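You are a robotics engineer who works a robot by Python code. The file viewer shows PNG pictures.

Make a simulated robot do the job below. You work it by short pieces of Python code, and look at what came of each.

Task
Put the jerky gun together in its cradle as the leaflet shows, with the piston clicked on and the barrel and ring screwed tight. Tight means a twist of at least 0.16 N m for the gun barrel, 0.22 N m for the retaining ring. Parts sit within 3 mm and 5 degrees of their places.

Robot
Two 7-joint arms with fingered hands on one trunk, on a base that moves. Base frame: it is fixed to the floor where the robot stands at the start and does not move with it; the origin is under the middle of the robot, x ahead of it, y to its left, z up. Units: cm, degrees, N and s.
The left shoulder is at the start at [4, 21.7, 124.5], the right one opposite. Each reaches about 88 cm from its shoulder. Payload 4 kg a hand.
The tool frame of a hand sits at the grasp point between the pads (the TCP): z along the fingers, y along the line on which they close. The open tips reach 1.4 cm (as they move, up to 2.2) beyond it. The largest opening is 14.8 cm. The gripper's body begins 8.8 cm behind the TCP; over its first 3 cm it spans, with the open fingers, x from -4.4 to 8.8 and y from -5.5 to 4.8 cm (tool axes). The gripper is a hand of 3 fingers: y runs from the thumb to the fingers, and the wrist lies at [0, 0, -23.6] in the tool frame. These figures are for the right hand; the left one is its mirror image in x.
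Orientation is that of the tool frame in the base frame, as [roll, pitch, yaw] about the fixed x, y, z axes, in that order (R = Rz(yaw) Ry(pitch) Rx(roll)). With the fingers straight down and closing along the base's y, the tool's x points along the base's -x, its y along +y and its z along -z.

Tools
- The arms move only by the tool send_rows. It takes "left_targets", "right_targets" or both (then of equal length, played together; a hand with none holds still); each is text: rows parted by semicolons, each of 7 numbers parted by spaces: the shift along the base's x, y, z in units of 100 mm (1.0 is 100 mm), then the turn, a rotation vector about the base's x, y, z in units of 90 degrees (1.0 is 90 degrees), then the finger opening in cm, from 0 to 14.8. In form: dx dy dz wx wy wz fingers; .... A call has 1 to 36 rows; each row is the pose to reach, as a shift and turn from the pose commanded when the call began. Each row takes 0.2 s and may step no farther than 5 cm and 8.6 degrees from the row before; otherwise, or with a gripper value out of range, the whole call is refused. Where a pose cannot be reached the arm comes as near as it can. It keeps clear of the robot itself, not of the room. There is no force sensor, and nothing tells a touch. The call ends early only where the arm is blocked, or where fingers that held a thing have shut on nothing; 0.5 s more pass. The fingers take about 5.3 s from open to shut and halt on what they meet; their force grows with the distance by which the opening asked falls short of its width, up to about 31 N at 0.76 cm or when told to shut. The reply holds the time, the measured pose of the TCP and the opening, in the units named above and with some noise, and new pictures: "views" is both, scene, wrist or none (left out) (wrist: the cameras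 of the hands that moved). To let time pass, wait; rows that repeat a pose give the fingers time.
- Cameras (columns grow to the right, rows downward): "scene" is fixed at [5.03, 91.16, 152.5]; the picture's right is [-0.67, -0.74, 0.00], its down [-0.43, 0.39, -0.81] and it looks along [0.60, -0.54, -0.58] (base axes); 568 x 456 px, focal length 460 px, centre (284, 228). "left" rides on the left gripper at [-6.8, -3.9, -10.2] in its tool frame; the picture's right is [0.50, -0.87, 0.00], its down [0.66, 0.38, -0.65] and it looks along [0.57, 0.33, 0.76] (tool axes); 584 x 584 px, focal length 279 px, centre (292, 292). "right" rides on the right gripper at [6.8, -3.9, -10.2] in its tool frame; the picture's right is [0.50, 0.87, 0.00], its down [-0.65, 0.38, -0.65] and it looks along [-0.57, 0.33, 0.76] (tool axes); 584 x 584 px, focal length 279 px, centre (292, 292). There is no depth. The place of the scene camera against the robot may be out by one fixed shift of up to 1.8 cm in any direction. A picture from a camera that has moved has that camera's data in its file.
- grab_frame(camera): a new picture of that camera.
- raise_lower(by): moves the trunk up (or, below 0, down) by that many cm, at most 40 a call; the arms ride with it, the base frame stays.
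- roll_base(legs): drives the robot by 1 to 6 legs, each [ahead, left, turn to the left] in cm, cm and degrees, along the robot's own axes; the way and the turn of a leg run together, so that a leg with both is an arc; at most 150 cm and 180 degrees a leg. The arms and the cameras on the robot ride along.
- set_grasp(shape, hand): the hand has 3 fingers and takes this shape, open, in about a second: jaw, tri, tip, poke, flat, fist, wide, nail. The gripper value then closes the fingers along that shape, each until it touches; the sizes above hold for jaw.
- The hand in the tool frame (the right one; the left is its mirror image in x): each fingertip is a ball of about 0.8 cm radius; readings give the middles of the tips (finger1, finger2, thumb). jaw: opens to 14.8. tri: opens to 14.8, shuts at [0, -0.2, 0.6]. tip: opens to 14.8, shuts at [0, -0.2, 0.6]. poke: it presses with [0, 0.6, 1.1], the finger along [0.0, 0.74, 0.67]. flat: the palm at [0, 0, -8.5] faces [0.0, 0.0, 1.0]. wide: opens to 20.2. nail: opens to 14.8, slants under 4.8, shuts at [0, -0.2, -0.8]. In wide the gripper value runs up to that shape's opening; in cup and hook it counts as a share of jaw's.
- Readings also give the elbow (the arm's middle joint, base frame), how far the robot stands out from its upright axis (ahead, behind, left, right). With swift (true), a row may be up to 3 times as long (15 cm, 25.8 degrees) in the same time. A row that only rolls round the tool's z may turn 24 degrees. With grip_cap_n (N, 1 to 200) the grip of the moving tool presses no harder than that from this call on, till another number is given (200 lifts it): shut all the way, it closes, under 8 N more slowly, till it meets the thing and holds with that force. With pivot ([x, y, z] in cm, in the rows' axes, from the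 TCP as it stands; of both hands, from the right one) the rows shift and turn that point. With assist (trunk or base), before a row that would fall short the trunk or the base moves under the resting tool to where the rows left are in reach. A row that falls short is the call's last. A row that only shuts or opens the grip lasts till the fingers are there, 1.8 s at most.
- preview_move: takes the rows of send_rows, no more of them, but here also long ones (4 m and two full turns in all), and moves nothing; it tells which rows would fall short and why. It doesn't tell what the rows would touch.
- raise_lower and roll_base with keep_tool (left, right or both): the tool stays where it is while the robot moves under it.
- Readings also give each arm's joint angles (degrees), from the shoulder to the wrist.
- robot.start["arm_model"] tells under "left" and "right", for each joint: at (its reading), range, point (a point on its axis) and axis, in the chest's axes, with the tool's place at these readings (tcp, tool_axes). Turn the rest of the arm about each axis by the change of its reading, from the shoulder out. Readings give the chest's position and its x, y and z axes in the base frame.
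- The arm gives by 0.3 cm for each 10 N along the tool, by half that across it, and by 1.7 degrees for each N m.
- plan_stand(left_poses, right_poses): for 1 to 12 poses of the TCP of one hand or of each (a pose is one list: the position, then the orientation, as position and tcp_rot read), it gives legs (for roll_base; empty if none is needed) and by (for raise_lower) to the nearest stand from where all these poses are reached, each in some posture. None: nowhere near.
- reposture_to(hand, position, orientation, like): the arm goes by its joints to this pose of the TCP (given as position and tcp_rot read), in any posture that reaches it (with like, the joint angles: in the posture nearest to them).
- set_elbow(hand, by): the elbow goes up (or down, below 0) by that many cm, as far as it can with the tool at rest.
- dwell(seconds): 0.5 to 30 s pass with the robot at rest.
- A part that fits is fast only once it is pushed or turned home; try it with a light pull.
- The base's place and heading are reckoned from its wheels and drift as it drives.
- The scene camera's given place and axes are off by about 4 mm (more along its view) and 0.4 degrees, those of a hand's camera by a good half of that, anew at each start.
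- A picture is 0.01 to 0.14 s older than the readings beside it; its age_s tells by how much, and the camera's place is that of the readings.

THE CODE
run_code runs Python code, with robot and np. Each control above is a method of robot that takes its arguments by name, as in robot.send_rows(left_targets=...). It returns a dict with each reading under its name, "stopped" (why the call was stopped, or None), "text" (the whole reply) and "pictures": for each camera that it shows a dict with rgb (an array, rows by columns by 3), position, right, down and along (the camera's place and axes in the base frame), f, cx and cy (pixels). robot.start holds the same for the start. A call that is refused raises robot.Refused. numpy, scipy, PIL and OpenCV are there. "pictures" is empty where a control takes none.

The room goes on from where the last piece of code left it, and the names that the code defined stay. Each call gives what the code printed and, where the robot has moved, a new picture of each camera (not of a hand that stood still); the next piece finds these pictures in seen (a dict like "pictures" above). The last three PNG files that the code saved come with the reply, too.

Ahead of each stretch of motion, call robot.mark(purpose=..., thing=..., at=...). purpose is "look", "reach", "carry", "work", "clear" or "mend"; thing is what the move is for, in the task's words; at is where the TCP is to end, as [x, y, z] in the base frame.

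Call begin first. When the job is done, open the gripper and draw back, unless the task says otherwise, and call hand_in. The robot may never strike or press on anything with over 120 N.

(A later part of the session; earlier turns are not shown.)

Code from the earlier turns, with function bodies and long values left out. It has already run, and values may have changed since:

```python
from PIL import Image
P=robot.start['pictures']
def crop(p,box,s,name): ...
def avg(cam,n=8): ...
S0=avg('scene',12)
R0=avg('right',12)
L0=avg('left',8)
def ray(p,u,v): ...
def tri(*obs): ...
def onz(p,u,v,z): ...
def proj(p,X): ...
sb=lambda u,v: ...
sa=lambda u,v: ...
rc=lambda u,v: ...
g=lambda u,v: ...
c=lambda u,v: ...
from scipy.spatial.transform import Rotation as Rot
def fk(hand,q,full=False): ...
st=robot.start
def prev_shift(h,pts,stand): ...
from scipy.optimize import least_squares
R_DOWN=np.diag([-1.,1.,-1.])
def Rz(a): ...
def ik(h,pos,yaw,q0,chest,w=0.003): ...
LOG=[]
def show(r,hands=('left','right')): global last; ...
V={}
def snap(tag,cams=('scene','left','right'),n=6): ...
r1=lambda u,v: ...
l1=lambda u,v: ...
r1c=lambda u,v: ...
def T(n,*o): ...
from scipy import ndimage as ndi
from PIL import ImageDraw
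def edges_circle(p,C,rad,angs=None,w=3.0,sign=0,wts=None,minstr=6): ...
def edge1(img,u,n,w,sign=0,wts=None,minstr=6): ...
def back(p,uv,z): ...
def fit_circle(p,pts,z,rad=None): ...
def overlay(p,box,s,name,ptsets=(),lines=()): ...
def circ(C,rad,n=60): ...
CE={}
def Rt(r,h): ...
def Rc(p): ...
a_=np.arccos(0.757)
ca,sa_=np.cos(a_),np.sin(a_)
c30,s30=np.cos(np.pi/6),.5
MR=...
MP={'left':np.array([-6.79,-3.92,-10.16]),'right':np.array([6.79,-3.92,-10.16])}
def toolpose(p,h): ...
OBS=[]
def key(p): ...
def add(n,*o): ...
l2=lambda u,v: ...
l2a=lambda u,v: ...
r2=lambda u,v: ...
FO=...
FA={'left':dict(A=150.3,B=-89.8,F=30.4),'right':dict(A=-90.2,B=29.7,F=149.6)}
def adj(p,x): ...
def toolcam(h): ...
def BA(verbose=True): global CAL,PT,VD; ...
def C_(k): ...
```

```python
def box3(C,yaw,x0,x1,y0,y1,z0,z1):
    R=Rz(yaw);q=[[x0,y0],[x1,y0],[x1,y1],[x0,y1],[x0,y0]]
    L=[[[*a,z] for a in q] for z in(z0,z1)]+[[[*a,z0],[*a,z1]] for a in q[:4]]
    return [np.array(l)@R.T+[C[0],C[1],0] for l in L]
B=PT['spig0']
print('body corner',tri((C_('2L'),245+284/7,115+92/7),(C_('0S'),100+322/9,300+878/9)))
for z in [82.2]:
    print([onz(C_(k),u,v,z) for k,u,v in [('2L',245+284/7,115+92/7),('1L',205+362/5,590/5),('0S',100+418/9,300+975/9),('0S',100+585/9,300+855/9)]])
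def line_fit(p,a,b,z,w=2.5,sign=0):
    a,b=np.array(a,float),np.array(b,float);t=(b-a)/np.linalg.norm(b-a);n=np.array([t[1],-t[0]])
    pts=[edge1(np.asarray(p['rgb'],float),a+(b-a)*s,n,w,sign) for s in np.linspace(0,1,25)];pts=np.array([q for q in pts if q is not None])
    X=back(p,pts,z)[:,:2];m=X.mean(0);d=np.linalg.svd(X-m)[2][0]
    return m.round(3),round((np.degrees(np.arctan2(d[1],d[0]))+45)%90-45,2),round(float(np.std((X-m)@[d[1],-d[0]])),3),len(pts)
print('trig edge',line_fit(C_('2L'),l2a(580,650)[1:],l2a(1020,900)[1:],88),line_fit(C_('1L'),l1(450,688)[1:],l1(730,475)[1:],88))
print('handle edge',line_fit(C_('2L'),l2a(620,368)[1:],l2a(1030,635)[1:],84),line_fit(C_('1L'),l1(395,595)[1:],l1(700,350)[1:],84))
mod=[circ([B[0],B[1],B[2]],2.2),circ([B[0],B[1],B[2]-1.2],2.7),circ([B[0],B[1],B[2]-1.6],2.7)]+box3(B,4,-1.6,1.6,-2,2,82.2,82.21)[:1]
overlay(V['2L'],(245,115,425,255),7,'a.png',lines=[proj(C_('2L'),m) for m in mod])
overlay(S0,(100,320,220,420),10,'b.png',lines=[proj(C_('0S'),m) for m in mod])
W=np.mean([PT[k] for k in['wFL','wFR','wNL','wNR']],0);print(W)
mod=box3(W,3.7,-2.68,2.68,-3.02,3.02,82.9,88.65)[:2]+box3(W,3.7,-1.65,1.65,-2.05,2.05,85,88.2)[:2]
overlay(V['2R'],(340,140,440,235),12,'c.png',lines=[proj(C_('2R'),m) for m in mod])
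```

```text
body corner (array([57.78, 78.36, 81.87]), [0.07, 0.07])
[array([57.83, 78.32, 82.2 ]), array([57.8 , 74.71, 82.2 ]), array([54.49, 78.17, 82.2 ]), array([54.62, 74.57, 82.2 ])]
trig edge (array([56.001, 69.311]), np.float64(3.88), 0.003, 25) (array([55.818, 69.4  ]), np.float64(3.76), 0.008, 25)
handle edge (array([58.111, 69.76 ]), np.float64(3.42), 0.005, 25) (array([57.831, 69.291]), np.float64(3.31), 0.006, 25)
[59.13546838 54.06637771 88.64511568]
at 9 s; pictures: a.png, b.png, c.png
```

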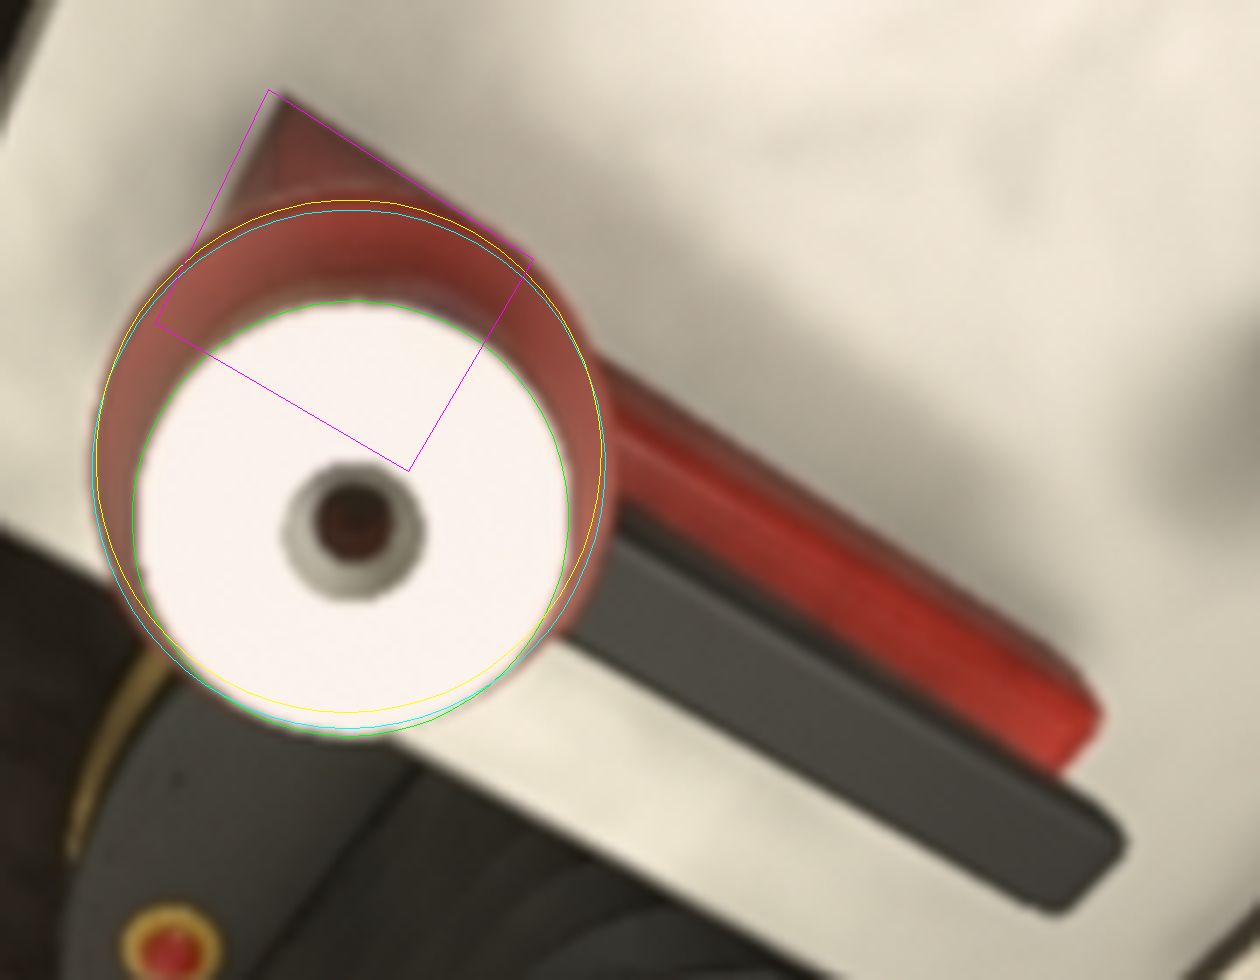

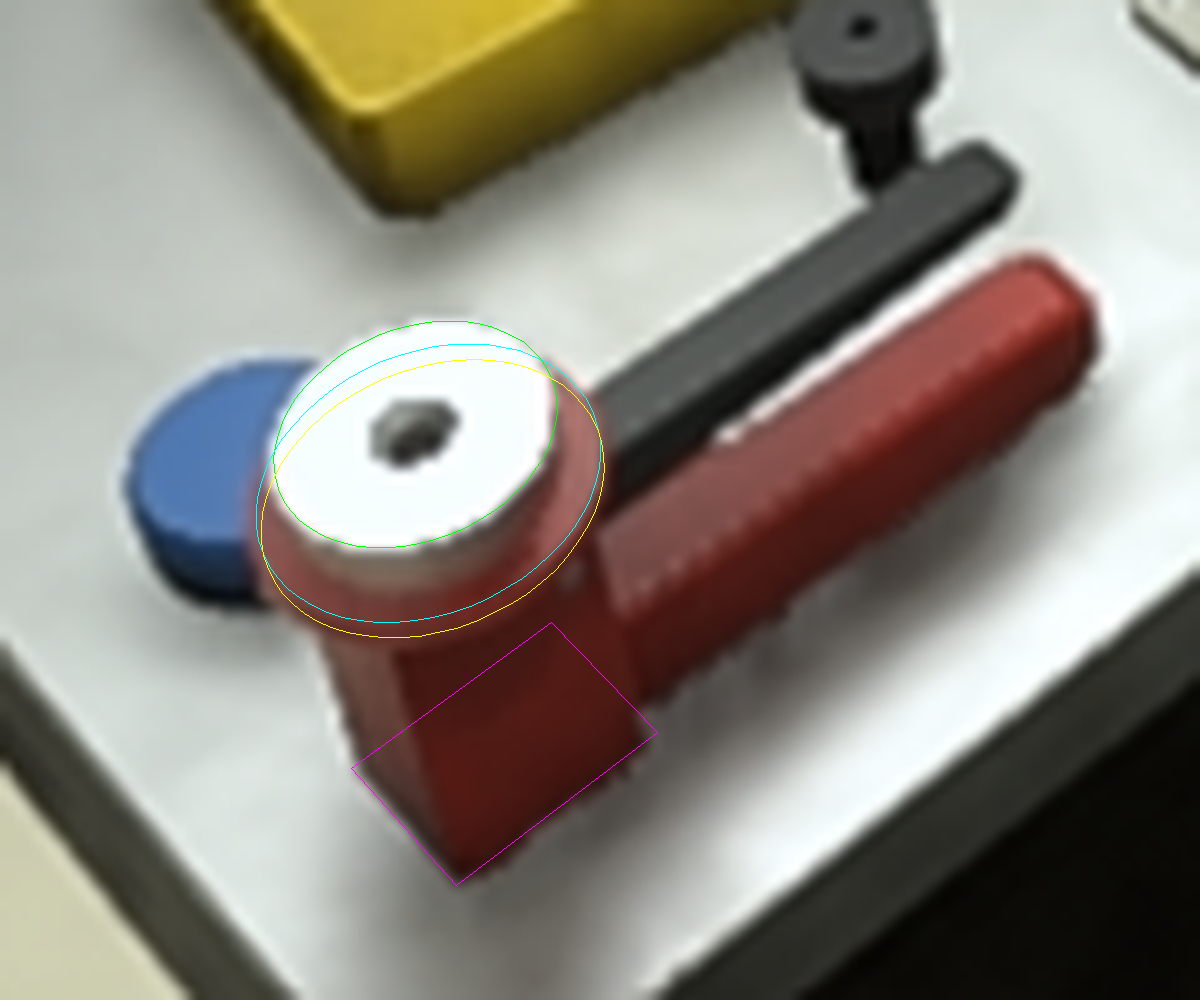

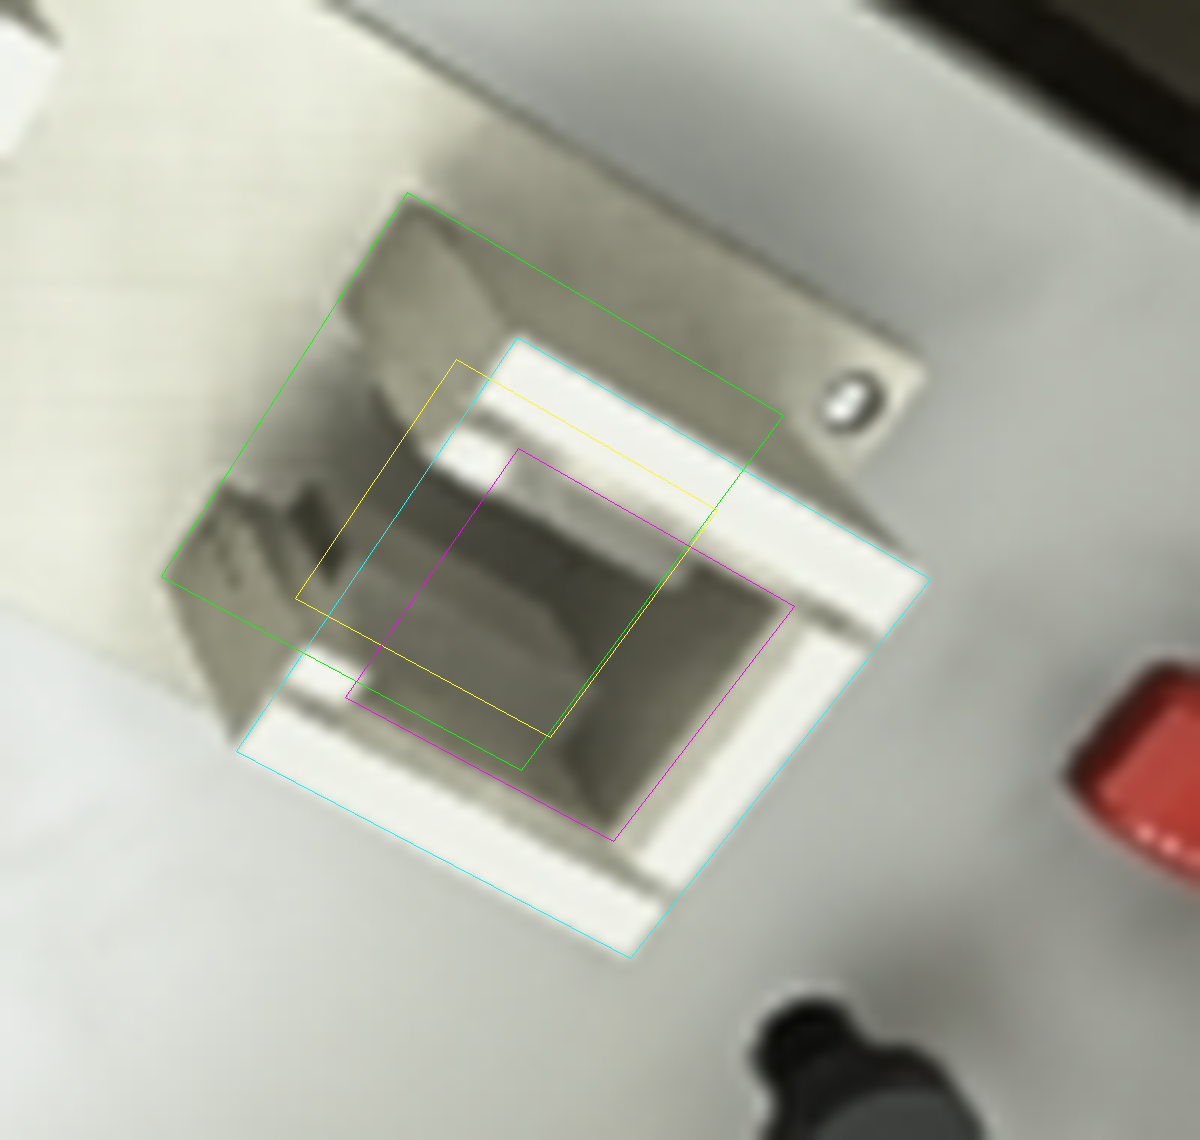

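```python
CMD={'left':dict(p=np.array([56,76.2,100.]),yaw=64.,w=14.8,tilt=np.zeros(2)),'right':dict(p=np.array([59.22,38.35,118.04]),yaw=-0.2,w=14.8,tilt=np.zeros(2))}
def Rcmd(s): return Rot.from_rotvec(np.radians([*s['tilt'],0]))*Rot.from_euler('z',s['yaw'],degrees=True)
def build(h,wps):
    s=dict(CMD[h]);out=[]
    for wp in wps:
        t=dict(s)
        for k in('p','yaw','w','tilt'):
            if k in wp: t[k]=np.array(wp[k],float) if k in('p','tilt') else float(wp[k])
        if 'z' in wp: t['p']=np.array([t['p'][0],t['p'][1],wp['z']])
        if 'd' in wp: t['p']=t['p']+wp['d']
        d=np.linalg.norm(t['p']-s['p']);a=abs(t['yaw']-s['yaw'])+np.linalg.norm(t['tilt']-s['tilt'])
        n=wp.get('n') or max(1,int(np.ceil(d/wp.get('v',3.5)-1e-6)),int(np.ceil(a/wp.get('a',8.2)-1e-6)))
        for i in range(1,n+1): out.append({k:s[k]+(t[k]-s[k])*i/n for k in s})
        s=t
    return out
def rowtxt(h,S):
    s0=CMD[h];rows=[]
    for s in S:
        rv=(Rcmd(s)*Rcmd(s0).inv()).as_rotvec(degrees=True)/90
        rows.append('%.4f %.4f %.4f %.5f %.5f %.5f %.2f'%(*((s['p']-s0['p'])/10),*rv,s['w']))
    return '; '.join(rows)
def go(left=None,right=None,preview=False,**kw):
    S={h:build(h,w) for h,w in(('left',left),('right',right)) if w}
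    n=max(len(s) for s in S.values())
    for h in S: S[h]+=[S[h][-1]]*(n-len(S[h]))
    a={h+'_targets':rowtxt(h,S[h]) for h in S}
    if preview: print(n,'rows',robot.preview_move(**a)['text']);return
    r=robot.send_rows(**a,**kw)
    for h in S: CMD[h]=S[h][-1]
    show(r,list(S));LOG.append(r)
    if r['stopped']: print(r['text']);raise RuntimeError('stopped')
    return r
def pose(h):
    p,R=toolpose(robot.grab_frame(camera=h)['pictures'][h],h);z=R[:,2]
    tilt=np.degrees([z[1],-z[0]]);Ry=Rot.from_rotvec(np.radians([*tilt,0])).as_matrix().T@R@R_DOWN.T
    yaw=np.degrees(np.arctan2(Ry[1,0],Ry[0,0]));yaw=CMD[h]['yaw']+(yaw-CMD[h]['yaw']+180)%360-180
    print(h,'at',p.round(3),'tilt',tilt.round(2),'yaw %.2f'%yaw,'| err',(p-CMD[h]['p']).round(3),(tilt-CMD[h]['tilt']).round(2),'%.2f'%(yaw-CMD[h]['yaw']))
    return p,tilt,yaw
go(left=[dict(p=[56.29,76.4,92],w=9,tilt=[.15,.25],n=8),dict(z=89.2,w=7.4,n=4)])
pose('left')
snap('3')
go(left=[dict(w=4.4,n=1),dict(n=2)])
pose('left')
snap('4')
```

```text
t 11.6 stopped None
left [56.49, 76.69, 90.26] [179.3, 1.8, -115.9] w 5.9 q [93.9, 75.1, -116.8, 122.4, -128.0, 84.8, -0.7] tips [[-3.07, 2.27, 0.09], [1.89, 1.06, 0.08], [-0.01, -3.43, 0.45]]
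left at [56.424 76.499 89.965] tilt [1.72 0.11] yaw 64.03 | err [0.134 0.099 0.765] [ 1.57 -0.14] 0.03
t 13.6 stopped None
left [56.3, 76.3, 89.23] [179.5, 0.1, -116.0] w 4.61 q [92.5, 75.5, -116.9, 121.8, -126.6, 82.2, -0.8] tips [[-2.59, 1.47, 0.5], [1.02, 0.58, 0.03], [-0.01, -3.37, 0.5]]
left at [56.256 76.393 89.08 ] tilt [0.17 0.46] yaw 63.84 | err [-0.034 -0.007 -0.12 ] [0.02 0.21] -0.16
at 14 s; pictures: scene, left
```

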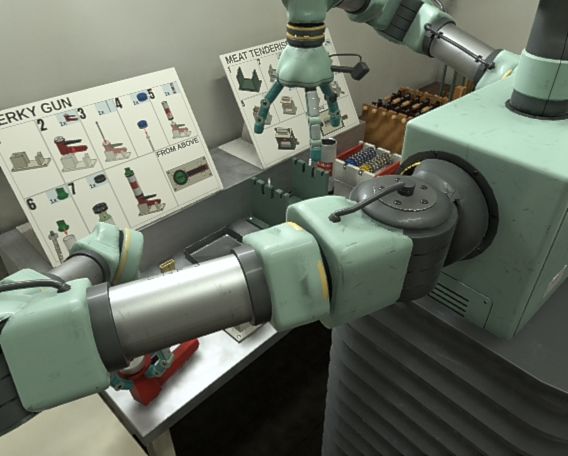

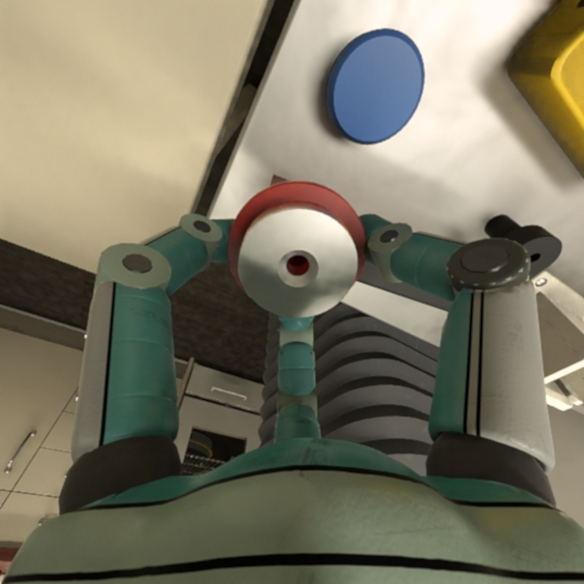

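```python
print(LOG[0]['text']);print(LOG[1]['text'])
def side(items,name):
    ims=[Image.fromarray(np.asarray(V[k]['rgb']).astype(np.uint8)).crop(b).resize((int((b[2]-b[0])*s),int((b[3]-b[1])*s)),Image.LANCZOS) for k,b,s in items]
    W=Image.new('RGB',(sum(i.width for i in ims),max(i.height for i in ims)));x=0
    for i in ims: W.paste(i,(x,0));x+=i.width
    W.save(name)
crop(V['3L'],(60,130,540,470),2.5,'a.png')
crop(V['4L'],(60,130,540,470),2.5,'b.png')
side([('3S',(90,320,210,420),6),('4S',(90,320,210,420),6)],'c.png')
```

```text
clock: 11.6
left_position: [56.49, 76.69, 90.26]
left_tcp_rot: [179.3, 1.8, -115.9]
left_width: 5.9
left_shape: jaw
left_fingertips: [[-3.07, 2.27, 0.09], [1.89, 1.06, 0.08], [-0.01, -3.43, 0.45]]
left_joint angles: [93.9, 75.1, -116.8, 122.4, -128.0, 84.8, -0.7]
left_elbow: [36.93, 93.02, 123.92]
right_position: [59.24, 38.42, 118.0]
right_tcp_rot: [-179.9, -0.2, 179.9]
right_width: 14.79
right_shape: jaw
right_fingertips: [[7.1, 4.03, 0.58], [-7.06, 4.15, 0.62], [-0.02, -8.16, 0.63]]
right_joint angles: [103.1, 10.6, -72.7, 105.1, -120.8, 132.9, 139.9]
right_elbow: [60.12, 11.43, 133.66]
left joints allow a turn about the tool's z of: [170.0, -180.0]
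trunk travel left (down, up): [-41.5, 9.1]
robot x, y, heading: [21.23, 37.23, -0.3]
stands out: [46.7, 27.6, 63.7, 31.6]
chest position: [21.14, 37.41, 124.5]
chest axes: [[1.0, -0.0022, -0.0021], [0.0022, 1.0, -0.0014], [0.0021, 0.0014, 1.0]]
clock: 13.6
left_position: [56.3, 76.3, 89.23]
left_tcp_rot: [179.5, 0.1, -116.0]
left_width: 4.61
left_shape: jaw
left_fingertips: [[-2.59, 1.47, 0.5], [1.02, 0.58, 0.03], [-0.01, -3.37, 0.5]]
left_joint angles: [92.5, 75.5, -116.9, 121.8, -126.6, 82.2, -0.8]
left_elbow: [37.02, 93.59, 123.78]
right_position: [59.34, 38.17, 117.99]
right_tcp_rot: [-179.9, -0.2, 179.8]
right_width: 14.79
right_shape: jaw
right_fingertips: [[7.1, 4.03, 0.58], [-7.06, 4.15, 0.62], [-0.02, -8.16, 0.63]]
right_joint angles: [103.2, 10.8, -72.5, 105.5, -120.7, 133.0, 140.2]
right_elbow: [60.11, 11.4, 133.7]
left joints allow a turn about the tool's z of: [170.0, -180.0]
trunk travel left (down, up): [-41.5, 9.1]
robot x, y, heading: [21.23, 37.22, -0.3]
stands out: [46.9, 27.6, 63.9, 31.7]
chest position: [21.43, 37.41, 124.22]
chest axes: [[1.0, -0.0025, -0.0041], [0.0025, 1.0, -0.0021], [0.0041, 0.002, 1.0]]
at 14 s; pictures: a.png, b.png, c.png
```

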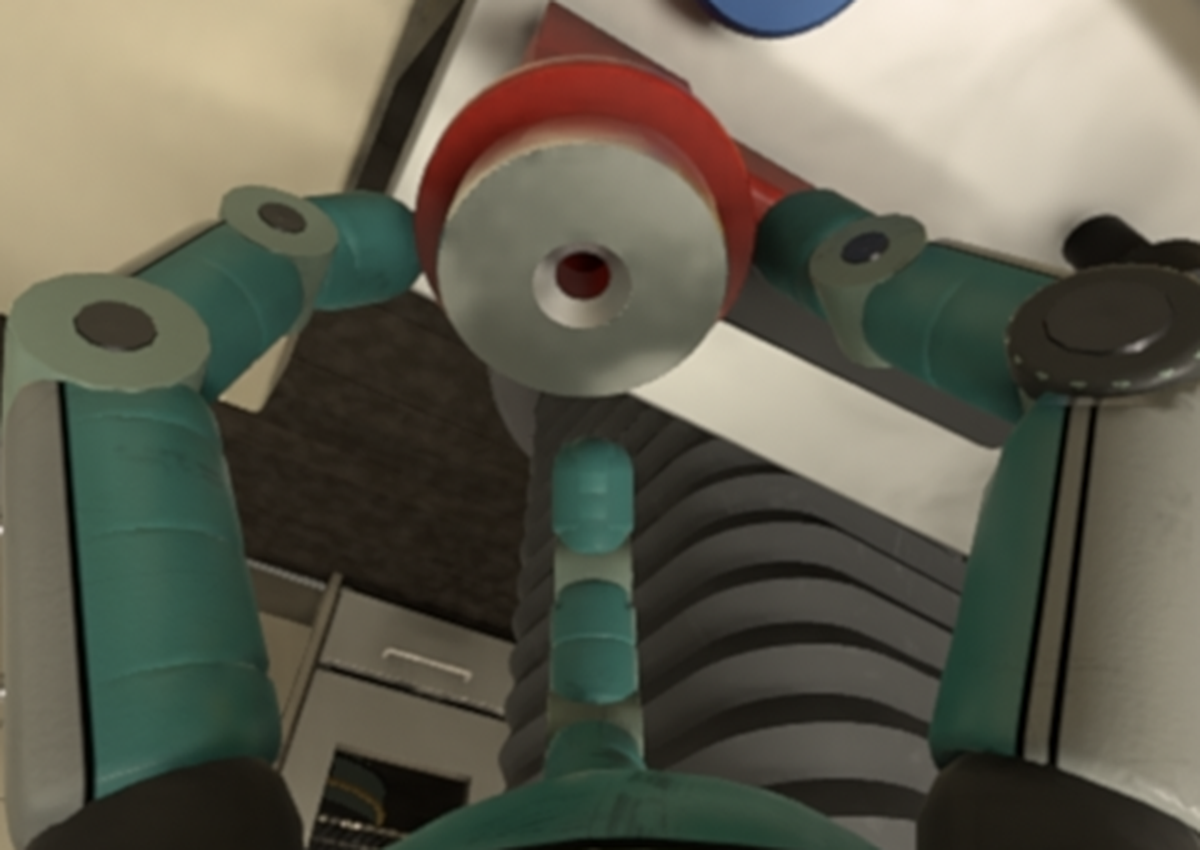

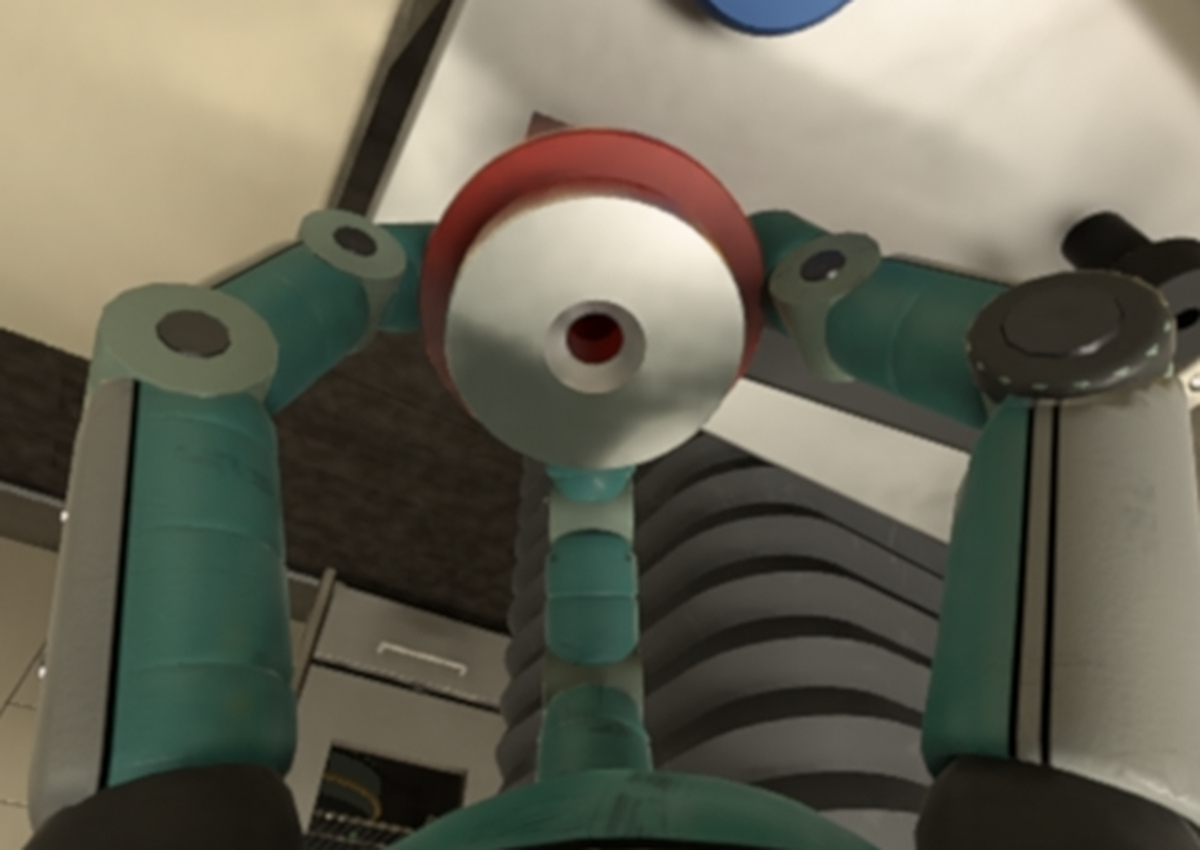

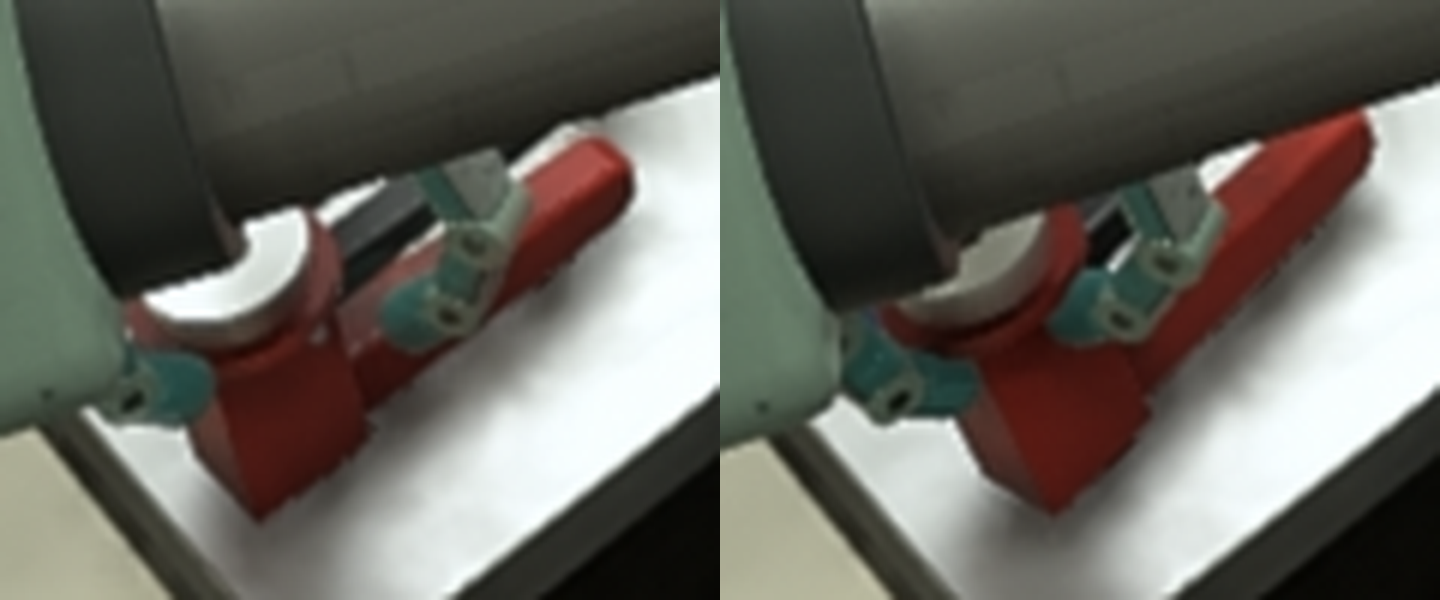

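```python
def hub(h,nm,u,v,s=0.9):
    tc=adj(toolcam(h),CAL[h[0].upper()]);o,d=ray(tc,u,v);R=Rz(FA[h][nm]);o,d=R.T@o,R.T@d
    s=s*(1 if nm=='A' else -1);X=o+d*(s-o[1])/d[1];return X[[0,2]].round(2)
cr=lambda u,v:(60+u/2.5,130+v/2.5)
print('open',hub('left','A',*FO['left']['hubA']),hub('left','B',*FO['left']['hubB']),hub('left','A',82,258,1.))
print('3',hub('left','A',*cr(281,216)),hub('left','B',*cr(866,247)),hub('left','A',*cr(115,325),1.))
print('4',hub('left','A',*cr(354,241)),hub('left','B',*cr(823,265)),hub('left','A',*cr(193,333),1.))
print(V['3L']['position'],V['4L']['position'],V['3L']['along'],V['4L']['along'])
p4,R4=toolpose(V['4L'],'left')
print('spig 3',onz(C_('4L'),*cr(583,285),90.74),'4',onz(C_('4L'),*cr(595,347),90.74))
print('corner 3',onz(C_('3S'),90+262/6,320+522/6,82.2),'4',onz(C_('4S'),90+(1055-720)/6,320+518/6,82.2))
for k,a,b in [('3',cr(593,480),(90+410/6,320+320/6)),('4',cr(593,510),(90+(1120-720)/6,320+308/6))]:
    x=tri((C_('4L'),*a),(C_('3S'),*b));print(k,x,R4.T@(x[0]-p4))
tips=np.array(last['left_fingertips'])@R4.T+p4
snap('5')
overlay(V['5S'],(90,320,210,420),8,'a.png',[proj(C_('5S'),tips)])
overlay(V['5L'],(60,130,540,470),2.5,'b.png',[proj(C_('5L'),tips)])
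side([('2R',(400,150,520,290),5),('5R',(400,150,520,290),5)],'c.png')
CMD0=dict(CMD['left']);CMD['left']=dict(p=np.array([56,76.2,100.]),yaw=64.,w=14.8,tilt=np.zeros(2))
print(rowtxt('left',build('left',[dict(p=[56.29,76.4,92],w=9,tilt=[.15,.25],n=8),dict(z=89.2,w=7.4,n=4)])));CMD['left']=CMD0
```

```text
open [ 7.79 -1.73] [ 7.83 -1.65] [ 6.64 -4.9 ]
3 [ 5.61 -1.43] [ 4.82 -1.59] [ 6.22 -4.67]
4 [ 4.63 -1.21] [ 4.22 -1.55] [ 5.61 -4.36]
[62.9  80.62 99.32] [62.85 80.73 99.2 ] [-0.5462 -0.3511 -0.7605] [-0.5488 -0.3617 -0.7536]
spig 3 [58.34 78.04 90.74] 4 [57.52 77.27 90.74]
corner 3 [56.16 79.61 82.2 ] 4 [54.9  78.06 82.2 ]
3 (array([53.85, 74.94, 89.4 ]), [0.13, 0.13]) [ 2.36490634  1.52216625 -0.30431046]
4 (array([53.83, 75.04, 90.18]), [0.23, 0.23]) [ 2.28472284  1.59085032 -1.08383153]
0.0036 0.0025 -0.1000 0.00021 0.00035 -0.00000 14.08; 0.0072 0.0050 -0.2000 0.00042 0.00069 0.00000 13.35; 0.0109 0.0075 -0.3000 0.00062 0.00104 0.00000 12.62; 0.0145 0.0100 -0.4000 0.00083 0.00139 0.00000 11.90; 0.0181 0.0125 -0.5000 0.00104 0.00174 0.00000 11.18; 0.0218 0.0150 -0.6000 0.00125 0.00208 0.00000 10.45; 0.0254 0.0175 -0.7000 0.00146 0.00243 0.00000 9.72; 0.0290 0.0200 -0.8000 0.00167 0.00278 0.00000 9.00; 0.0290 0.0200 -0.8700 0.00167 0.00278 0.00000 8.60; 0.0290 0.0200 -0.9400 0.00167 0.00278 0.00000 8.20; 0.0290 0.0200 -1.0100 0.00167 0.00278 0.00000 7.80; 0.0290 0.0200 -1.0800 0.00167 0.00278 0.00000 7.40
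at 14 s; pictures: a.png, b.png, c.png
```

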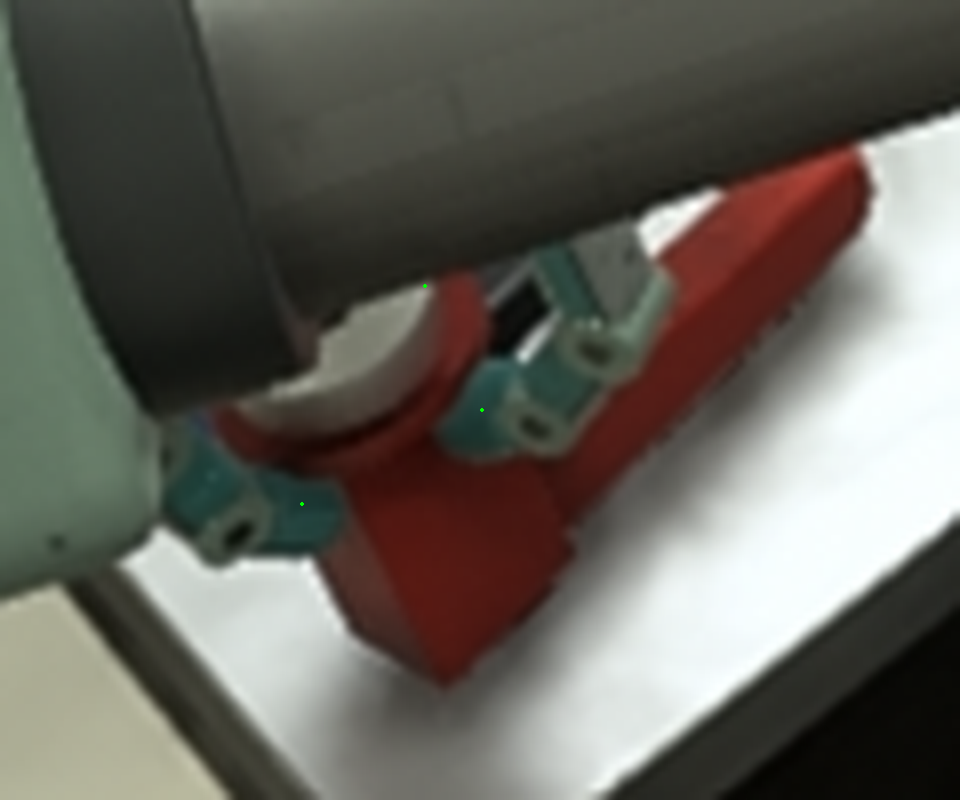

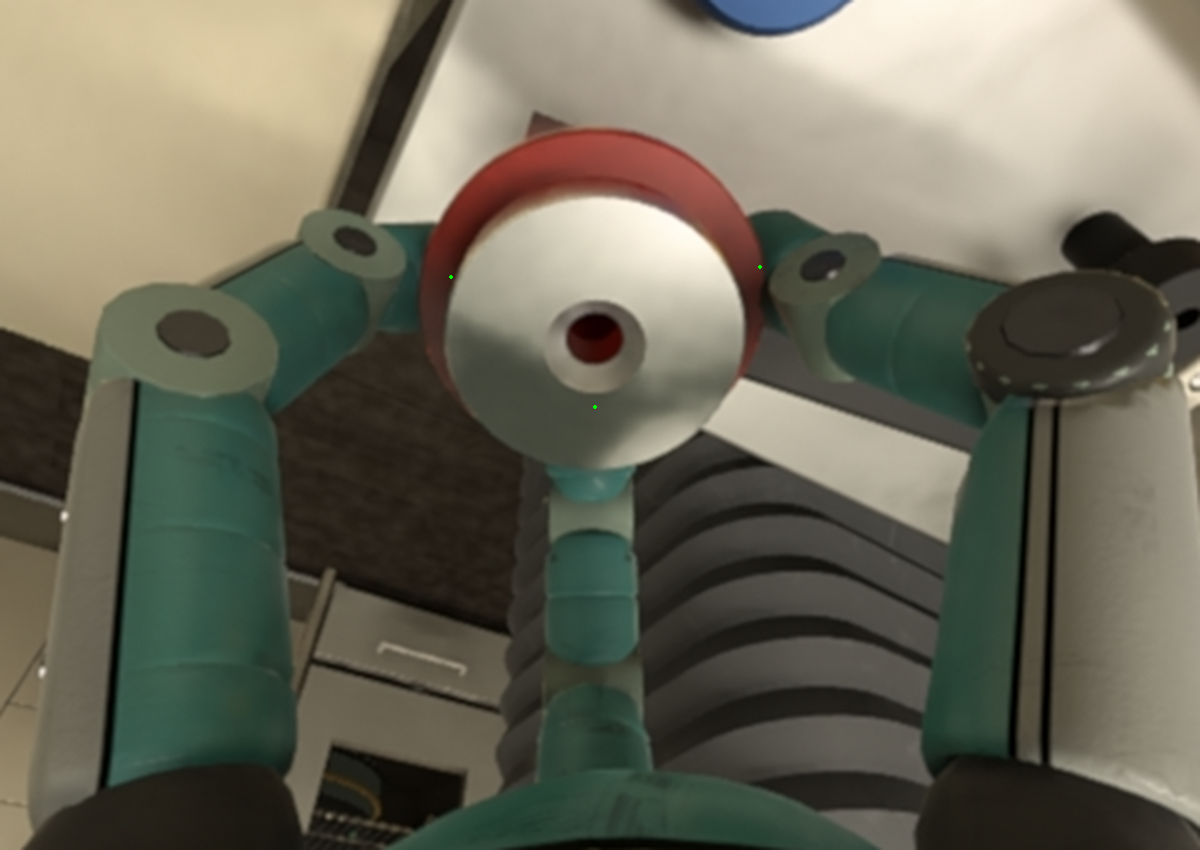

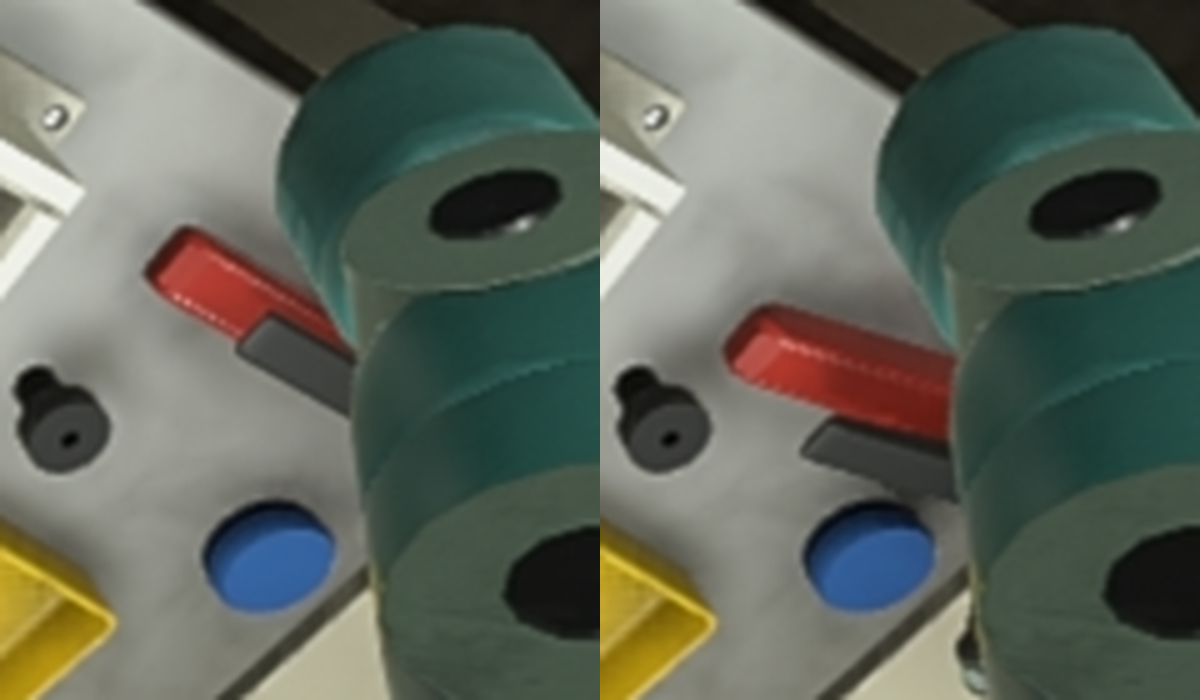

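```python
B0=np.array([56.29,76.40,82.2])
te=tri((C_('1R'),*r1(1053,579)[1:]),(C_('1L'),*l1(742,420)[1:]),(C_('0S'),*g(900,325)[1:]),(C_('2L'),*l2a(1090,878)[1:]));print(te)
te_l=Rz(3.7).T@(te[0]-B0);print(te_l)
ob=[([0,0,8.54],'5L',cr(595,347)),([1.7,1.9,0],'5L',cr(533,112)),([-1.7,1.9,0],'5S',(90+445/8,320+688/8)),([-1.7,-1.9,0],'5S',(90+577/8,320+553/8)),(te_l,'5R',(400+218/5,150+436/5))]
def bodyfit(ob,x0):
    f=lambda x:np.concatenate([proj(C_(k),x[:3]+Rot.from_euler('xyz',x[3:],degrees=True).apply(X))-uv for X,k,uv in ob])
    s=least_squares(f,x0);print(s.x.round(2),s.fun.round(1));return s.x
x=bodyfit(ob,np.r_[B0,0,0,4])
```

```text
(array([56.94, 65.1 , 87.81]), [0.03, 0.04, 0.03, 0.04])
[ -0.08056993 -11.31839249   5.61      ]
[56.23 76.71 82.9  -2.68 11.71 12.54] [ 0.3  0.1 -0.4 -0.5  0.6  0.4  1.   0.1  0.8  0.6]
at 14 s; pictures: none, as the robot has not moved
```

```python
robot.mark(purpose='mend',thing='gun body',at=[56.3,76.4,88.95])
go(left=[dict(z=88.95,n=1),dict(w=7.4,n=9)])
pose('left');snap('6')
crop(V['6S'],(90,320,210,420),7,'a.png')
```

```text
t 16.7 stopped None
left [56.38, 76.38, 88.95] [179.6, 0.1, -116.0] w 7.33 q [92.2, 75.4, -116.9, 121.6, -126.6, 81.7, -0.8] tips [[-3.93, 2.26, 0.6], [3.77, 2.17, 0.54], [0.05, -4.39, 0.59]]
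left at [56.282 76.522 88.879] tilt [0.17 0.45] yaw 64.03 | err [-0.008  0.122 -0.071] [0.02 0.2 ] 0.03
at 17 s; pictures: scene, left, a.png
```

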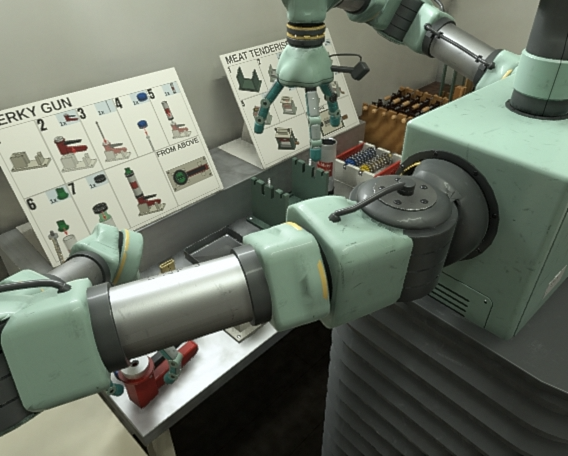

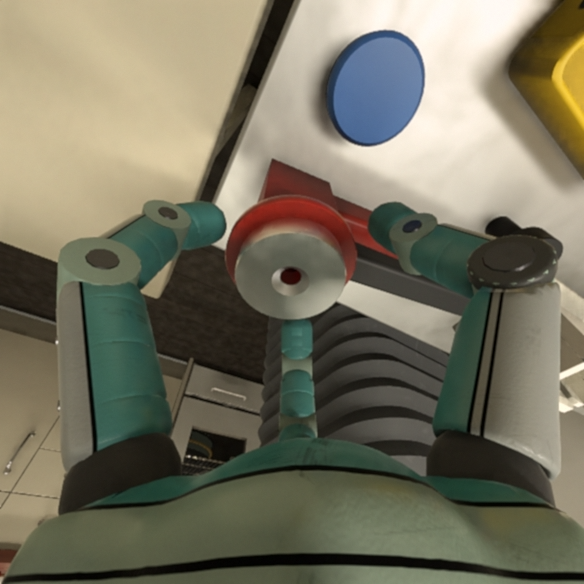

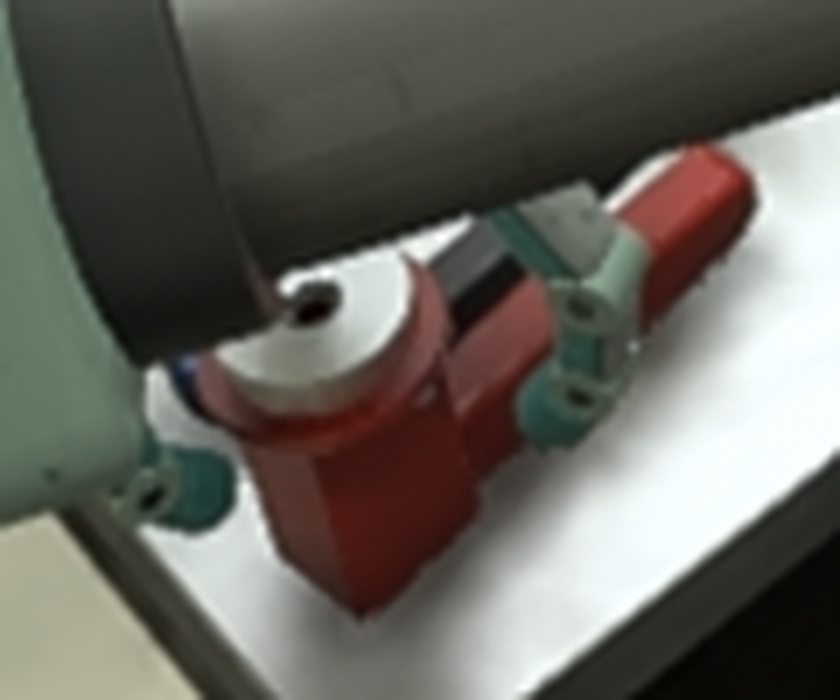

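```python
e=edges_circle(C_('6L'),PT['pis0'],2.18,w=4,sign=1,angs=np.arange(100,290,4));print(fit_circle(C_('6L'),e,83.4))
overlay(V['6L'],(200,10,450,330),4,'a.png',[e])
overlay(V['6L'],(474,200,584,380),6,'b.png')
overlay(V['6R'],(400,150,520,290),7,'c.png')
```

```text
(array([63.555, 77.095,  2.211]), 0.004, 37)
at 17 s; pictures: a.png, b.png, c.png
```

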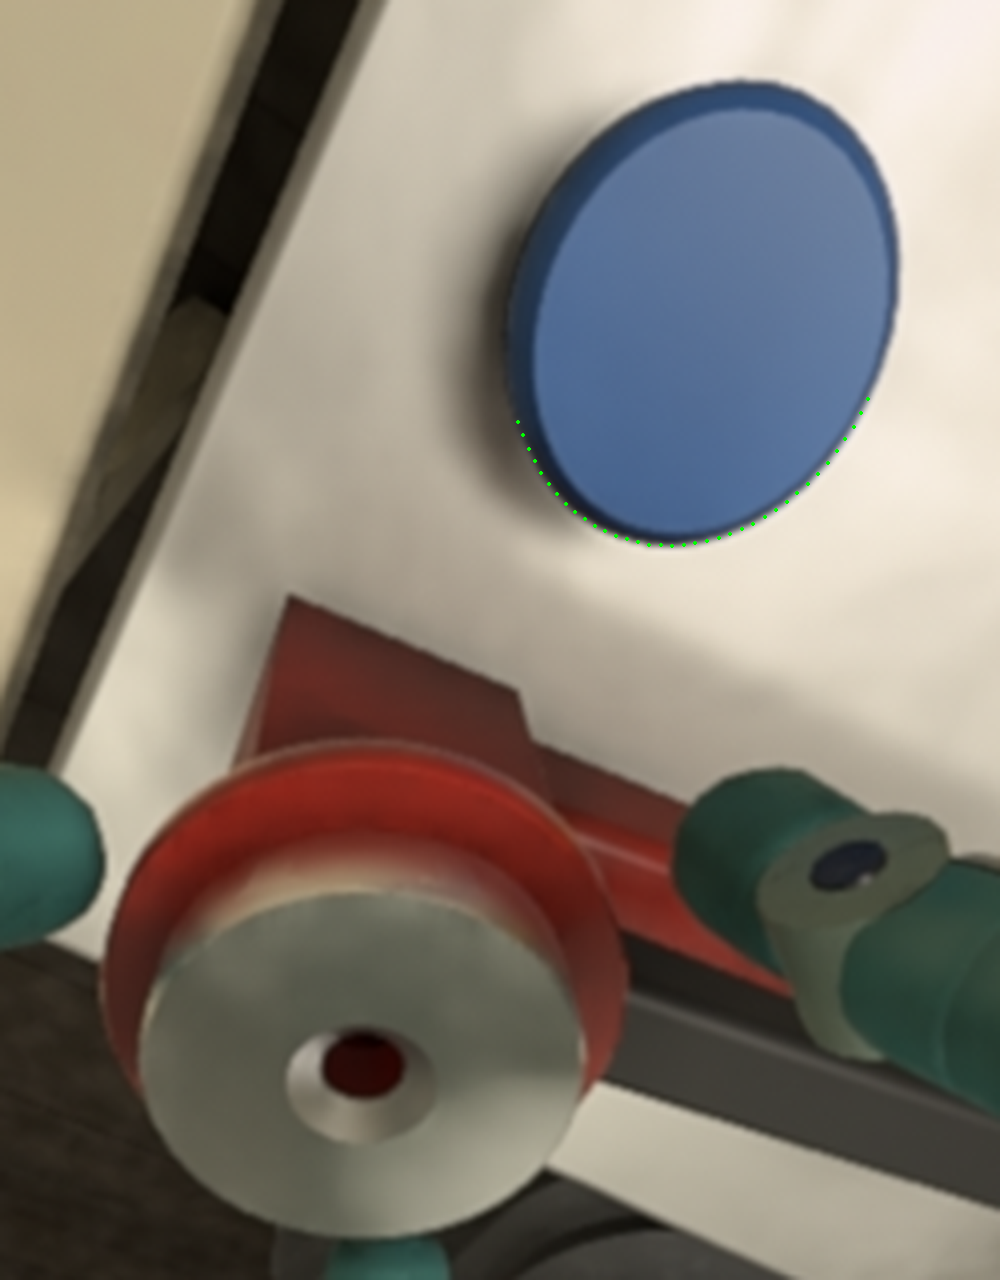

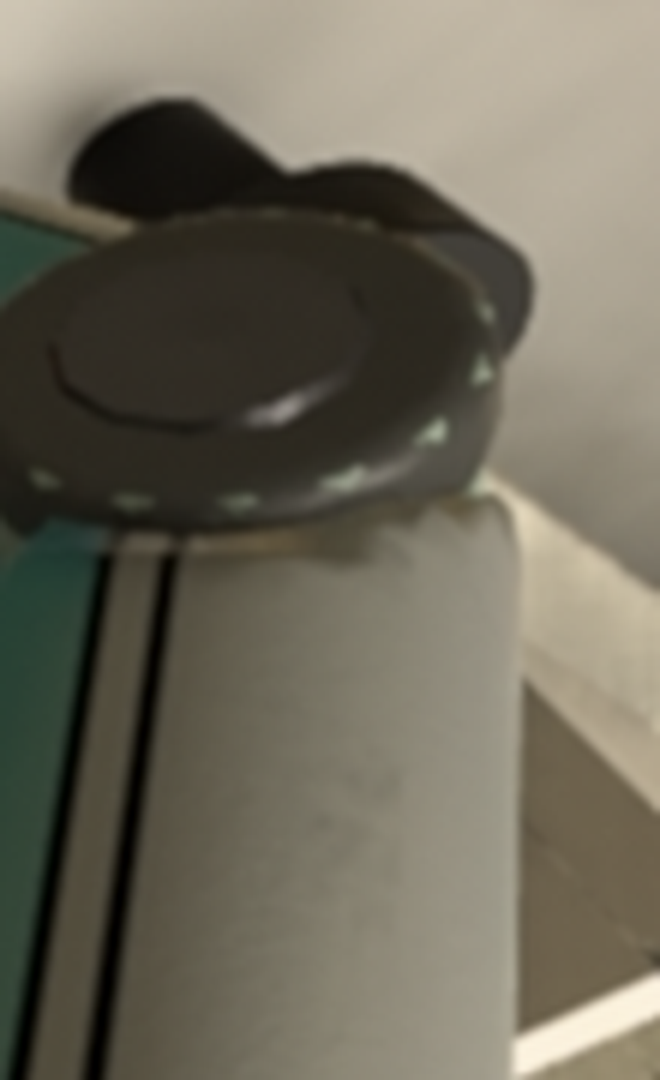

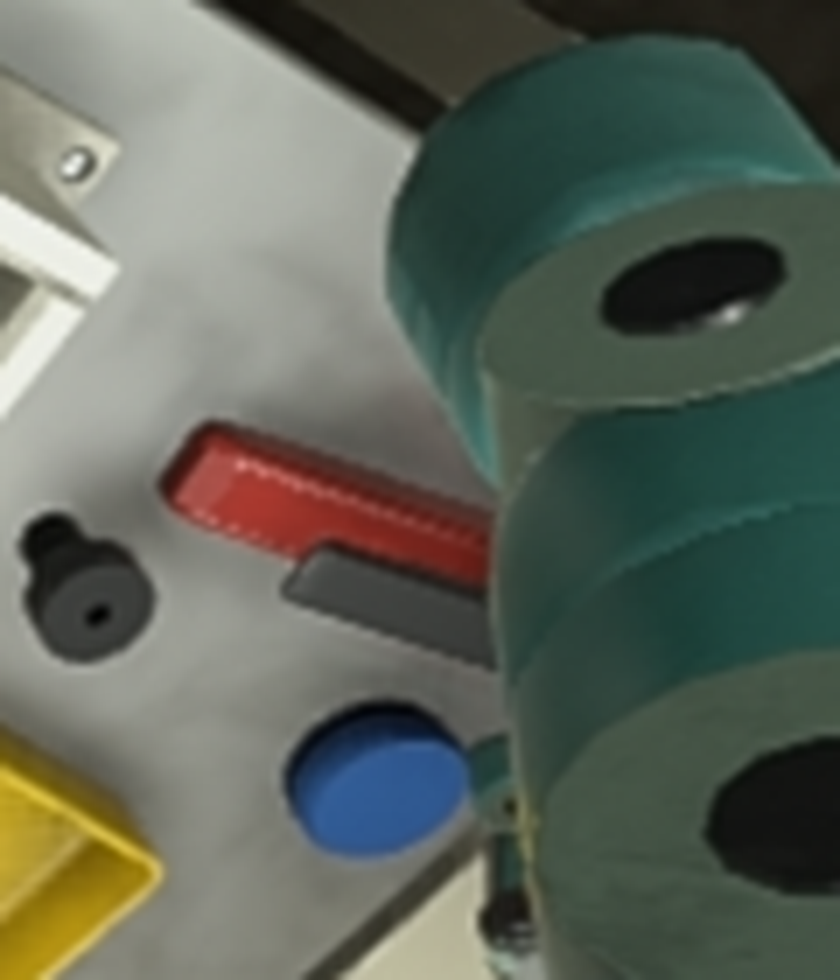

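```python
l6=lambda u,v:(200+u/4,10+v/4)
print(tri((C_('6L'),*l6(361,1085)),(C_('6S'),90+311/7,320+304/7)))
def circ_it(k,C,rad,z=None,it=2,w=3,**kw):
    p=C_(k);C=np.array(C,float)
    for i in range(it):
        e=edges_circle(p,C,rad,w=w if i==0 else 1.5,**kw);f=fit_circle(p,e,C[2]);C[:2]=f[0][:2];rad=f[0][2]
    return e,f
E={}
for k,C in [('1L',PT['spig0']),('2L',PT['spig0']),('6L',onz(C_('6L'),*l6(361,1085),90.74))]:
    e,f=circ_it(k,C,2.19);E[k]=e
    print(k,[(z,fit_circle(C_(k),e,z)[0].tolist()) for z in(90.5,90.75,91.0)],f[1:])
e6,f=circ_it('6L',[*f[0][:2],89.55],2.8,angs=np.r_[70:135:4,-65:0:4],w=5)
print('flange',[(z,fit_circle(C_('6L'),e6,z)[0].tolist()) for z in(89.3,89.5,89.7)])
print('heading',line_fit(C_('6L'),l6(560,1088),l6(980,1205),87.8),line_fit(C_('6L'),l6(610,1085),l6(980,1205),87.8),line_fit(C_('6L'),l6(300,600),l6(510,688),82.2))
print(onz(C_('6L'),*l6(290,594),82.2),onz(C_('6L'),*l6(518,690),82.2),onz(C_('6R'),400+303/7,150+568/7,87.81))
overlay(V['6L'],(215,180,375,330),7,'a.png',[E['6L'],e6])
```

```text
(array([56.99, 77.34, 90.74]), [0.06, 0.06])
1L [(90.5, [56.116, 76.508, 2.218]), (90.75, [56.163, 76.461, 2.203]), (91.0, [56.209, 76.413, 2.187])] (0.011, 60)
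2L [(90.5, [56.228, 76.323, 2.214]), (90.75, [56.306, 76.379, 2.186]), (91.0, [56.384, 76.436, 2.158])] (0.011, 59)
6L [(90.5, [56.83, 77.276, 2.224]), (90.75, [56.999, 77.385, 2.161]), (91.0, [57.168, 77.494, 2.098])] (0.009, 57)
flange [(89.3, [56.898, 77.344, 2.835]), (89.5, [57.016, 77.419, 2.778]), (89.7, [57.134, 77.494, 2.721])]
heading (array([57.687, 69.614]), np.float64(13.64), 0.02, 14) (array([57.484, 70.56 ]), np.float64(12.68), 0.004, 25) (array([58.541, 77.745]), np.float64(11.84), 0.004, 25)
[58.17 79.52 82.2 ] [58.92 75.96 82.2 ] [59.22 65.96 87.81]
at 17 s; pictures: a.png
```

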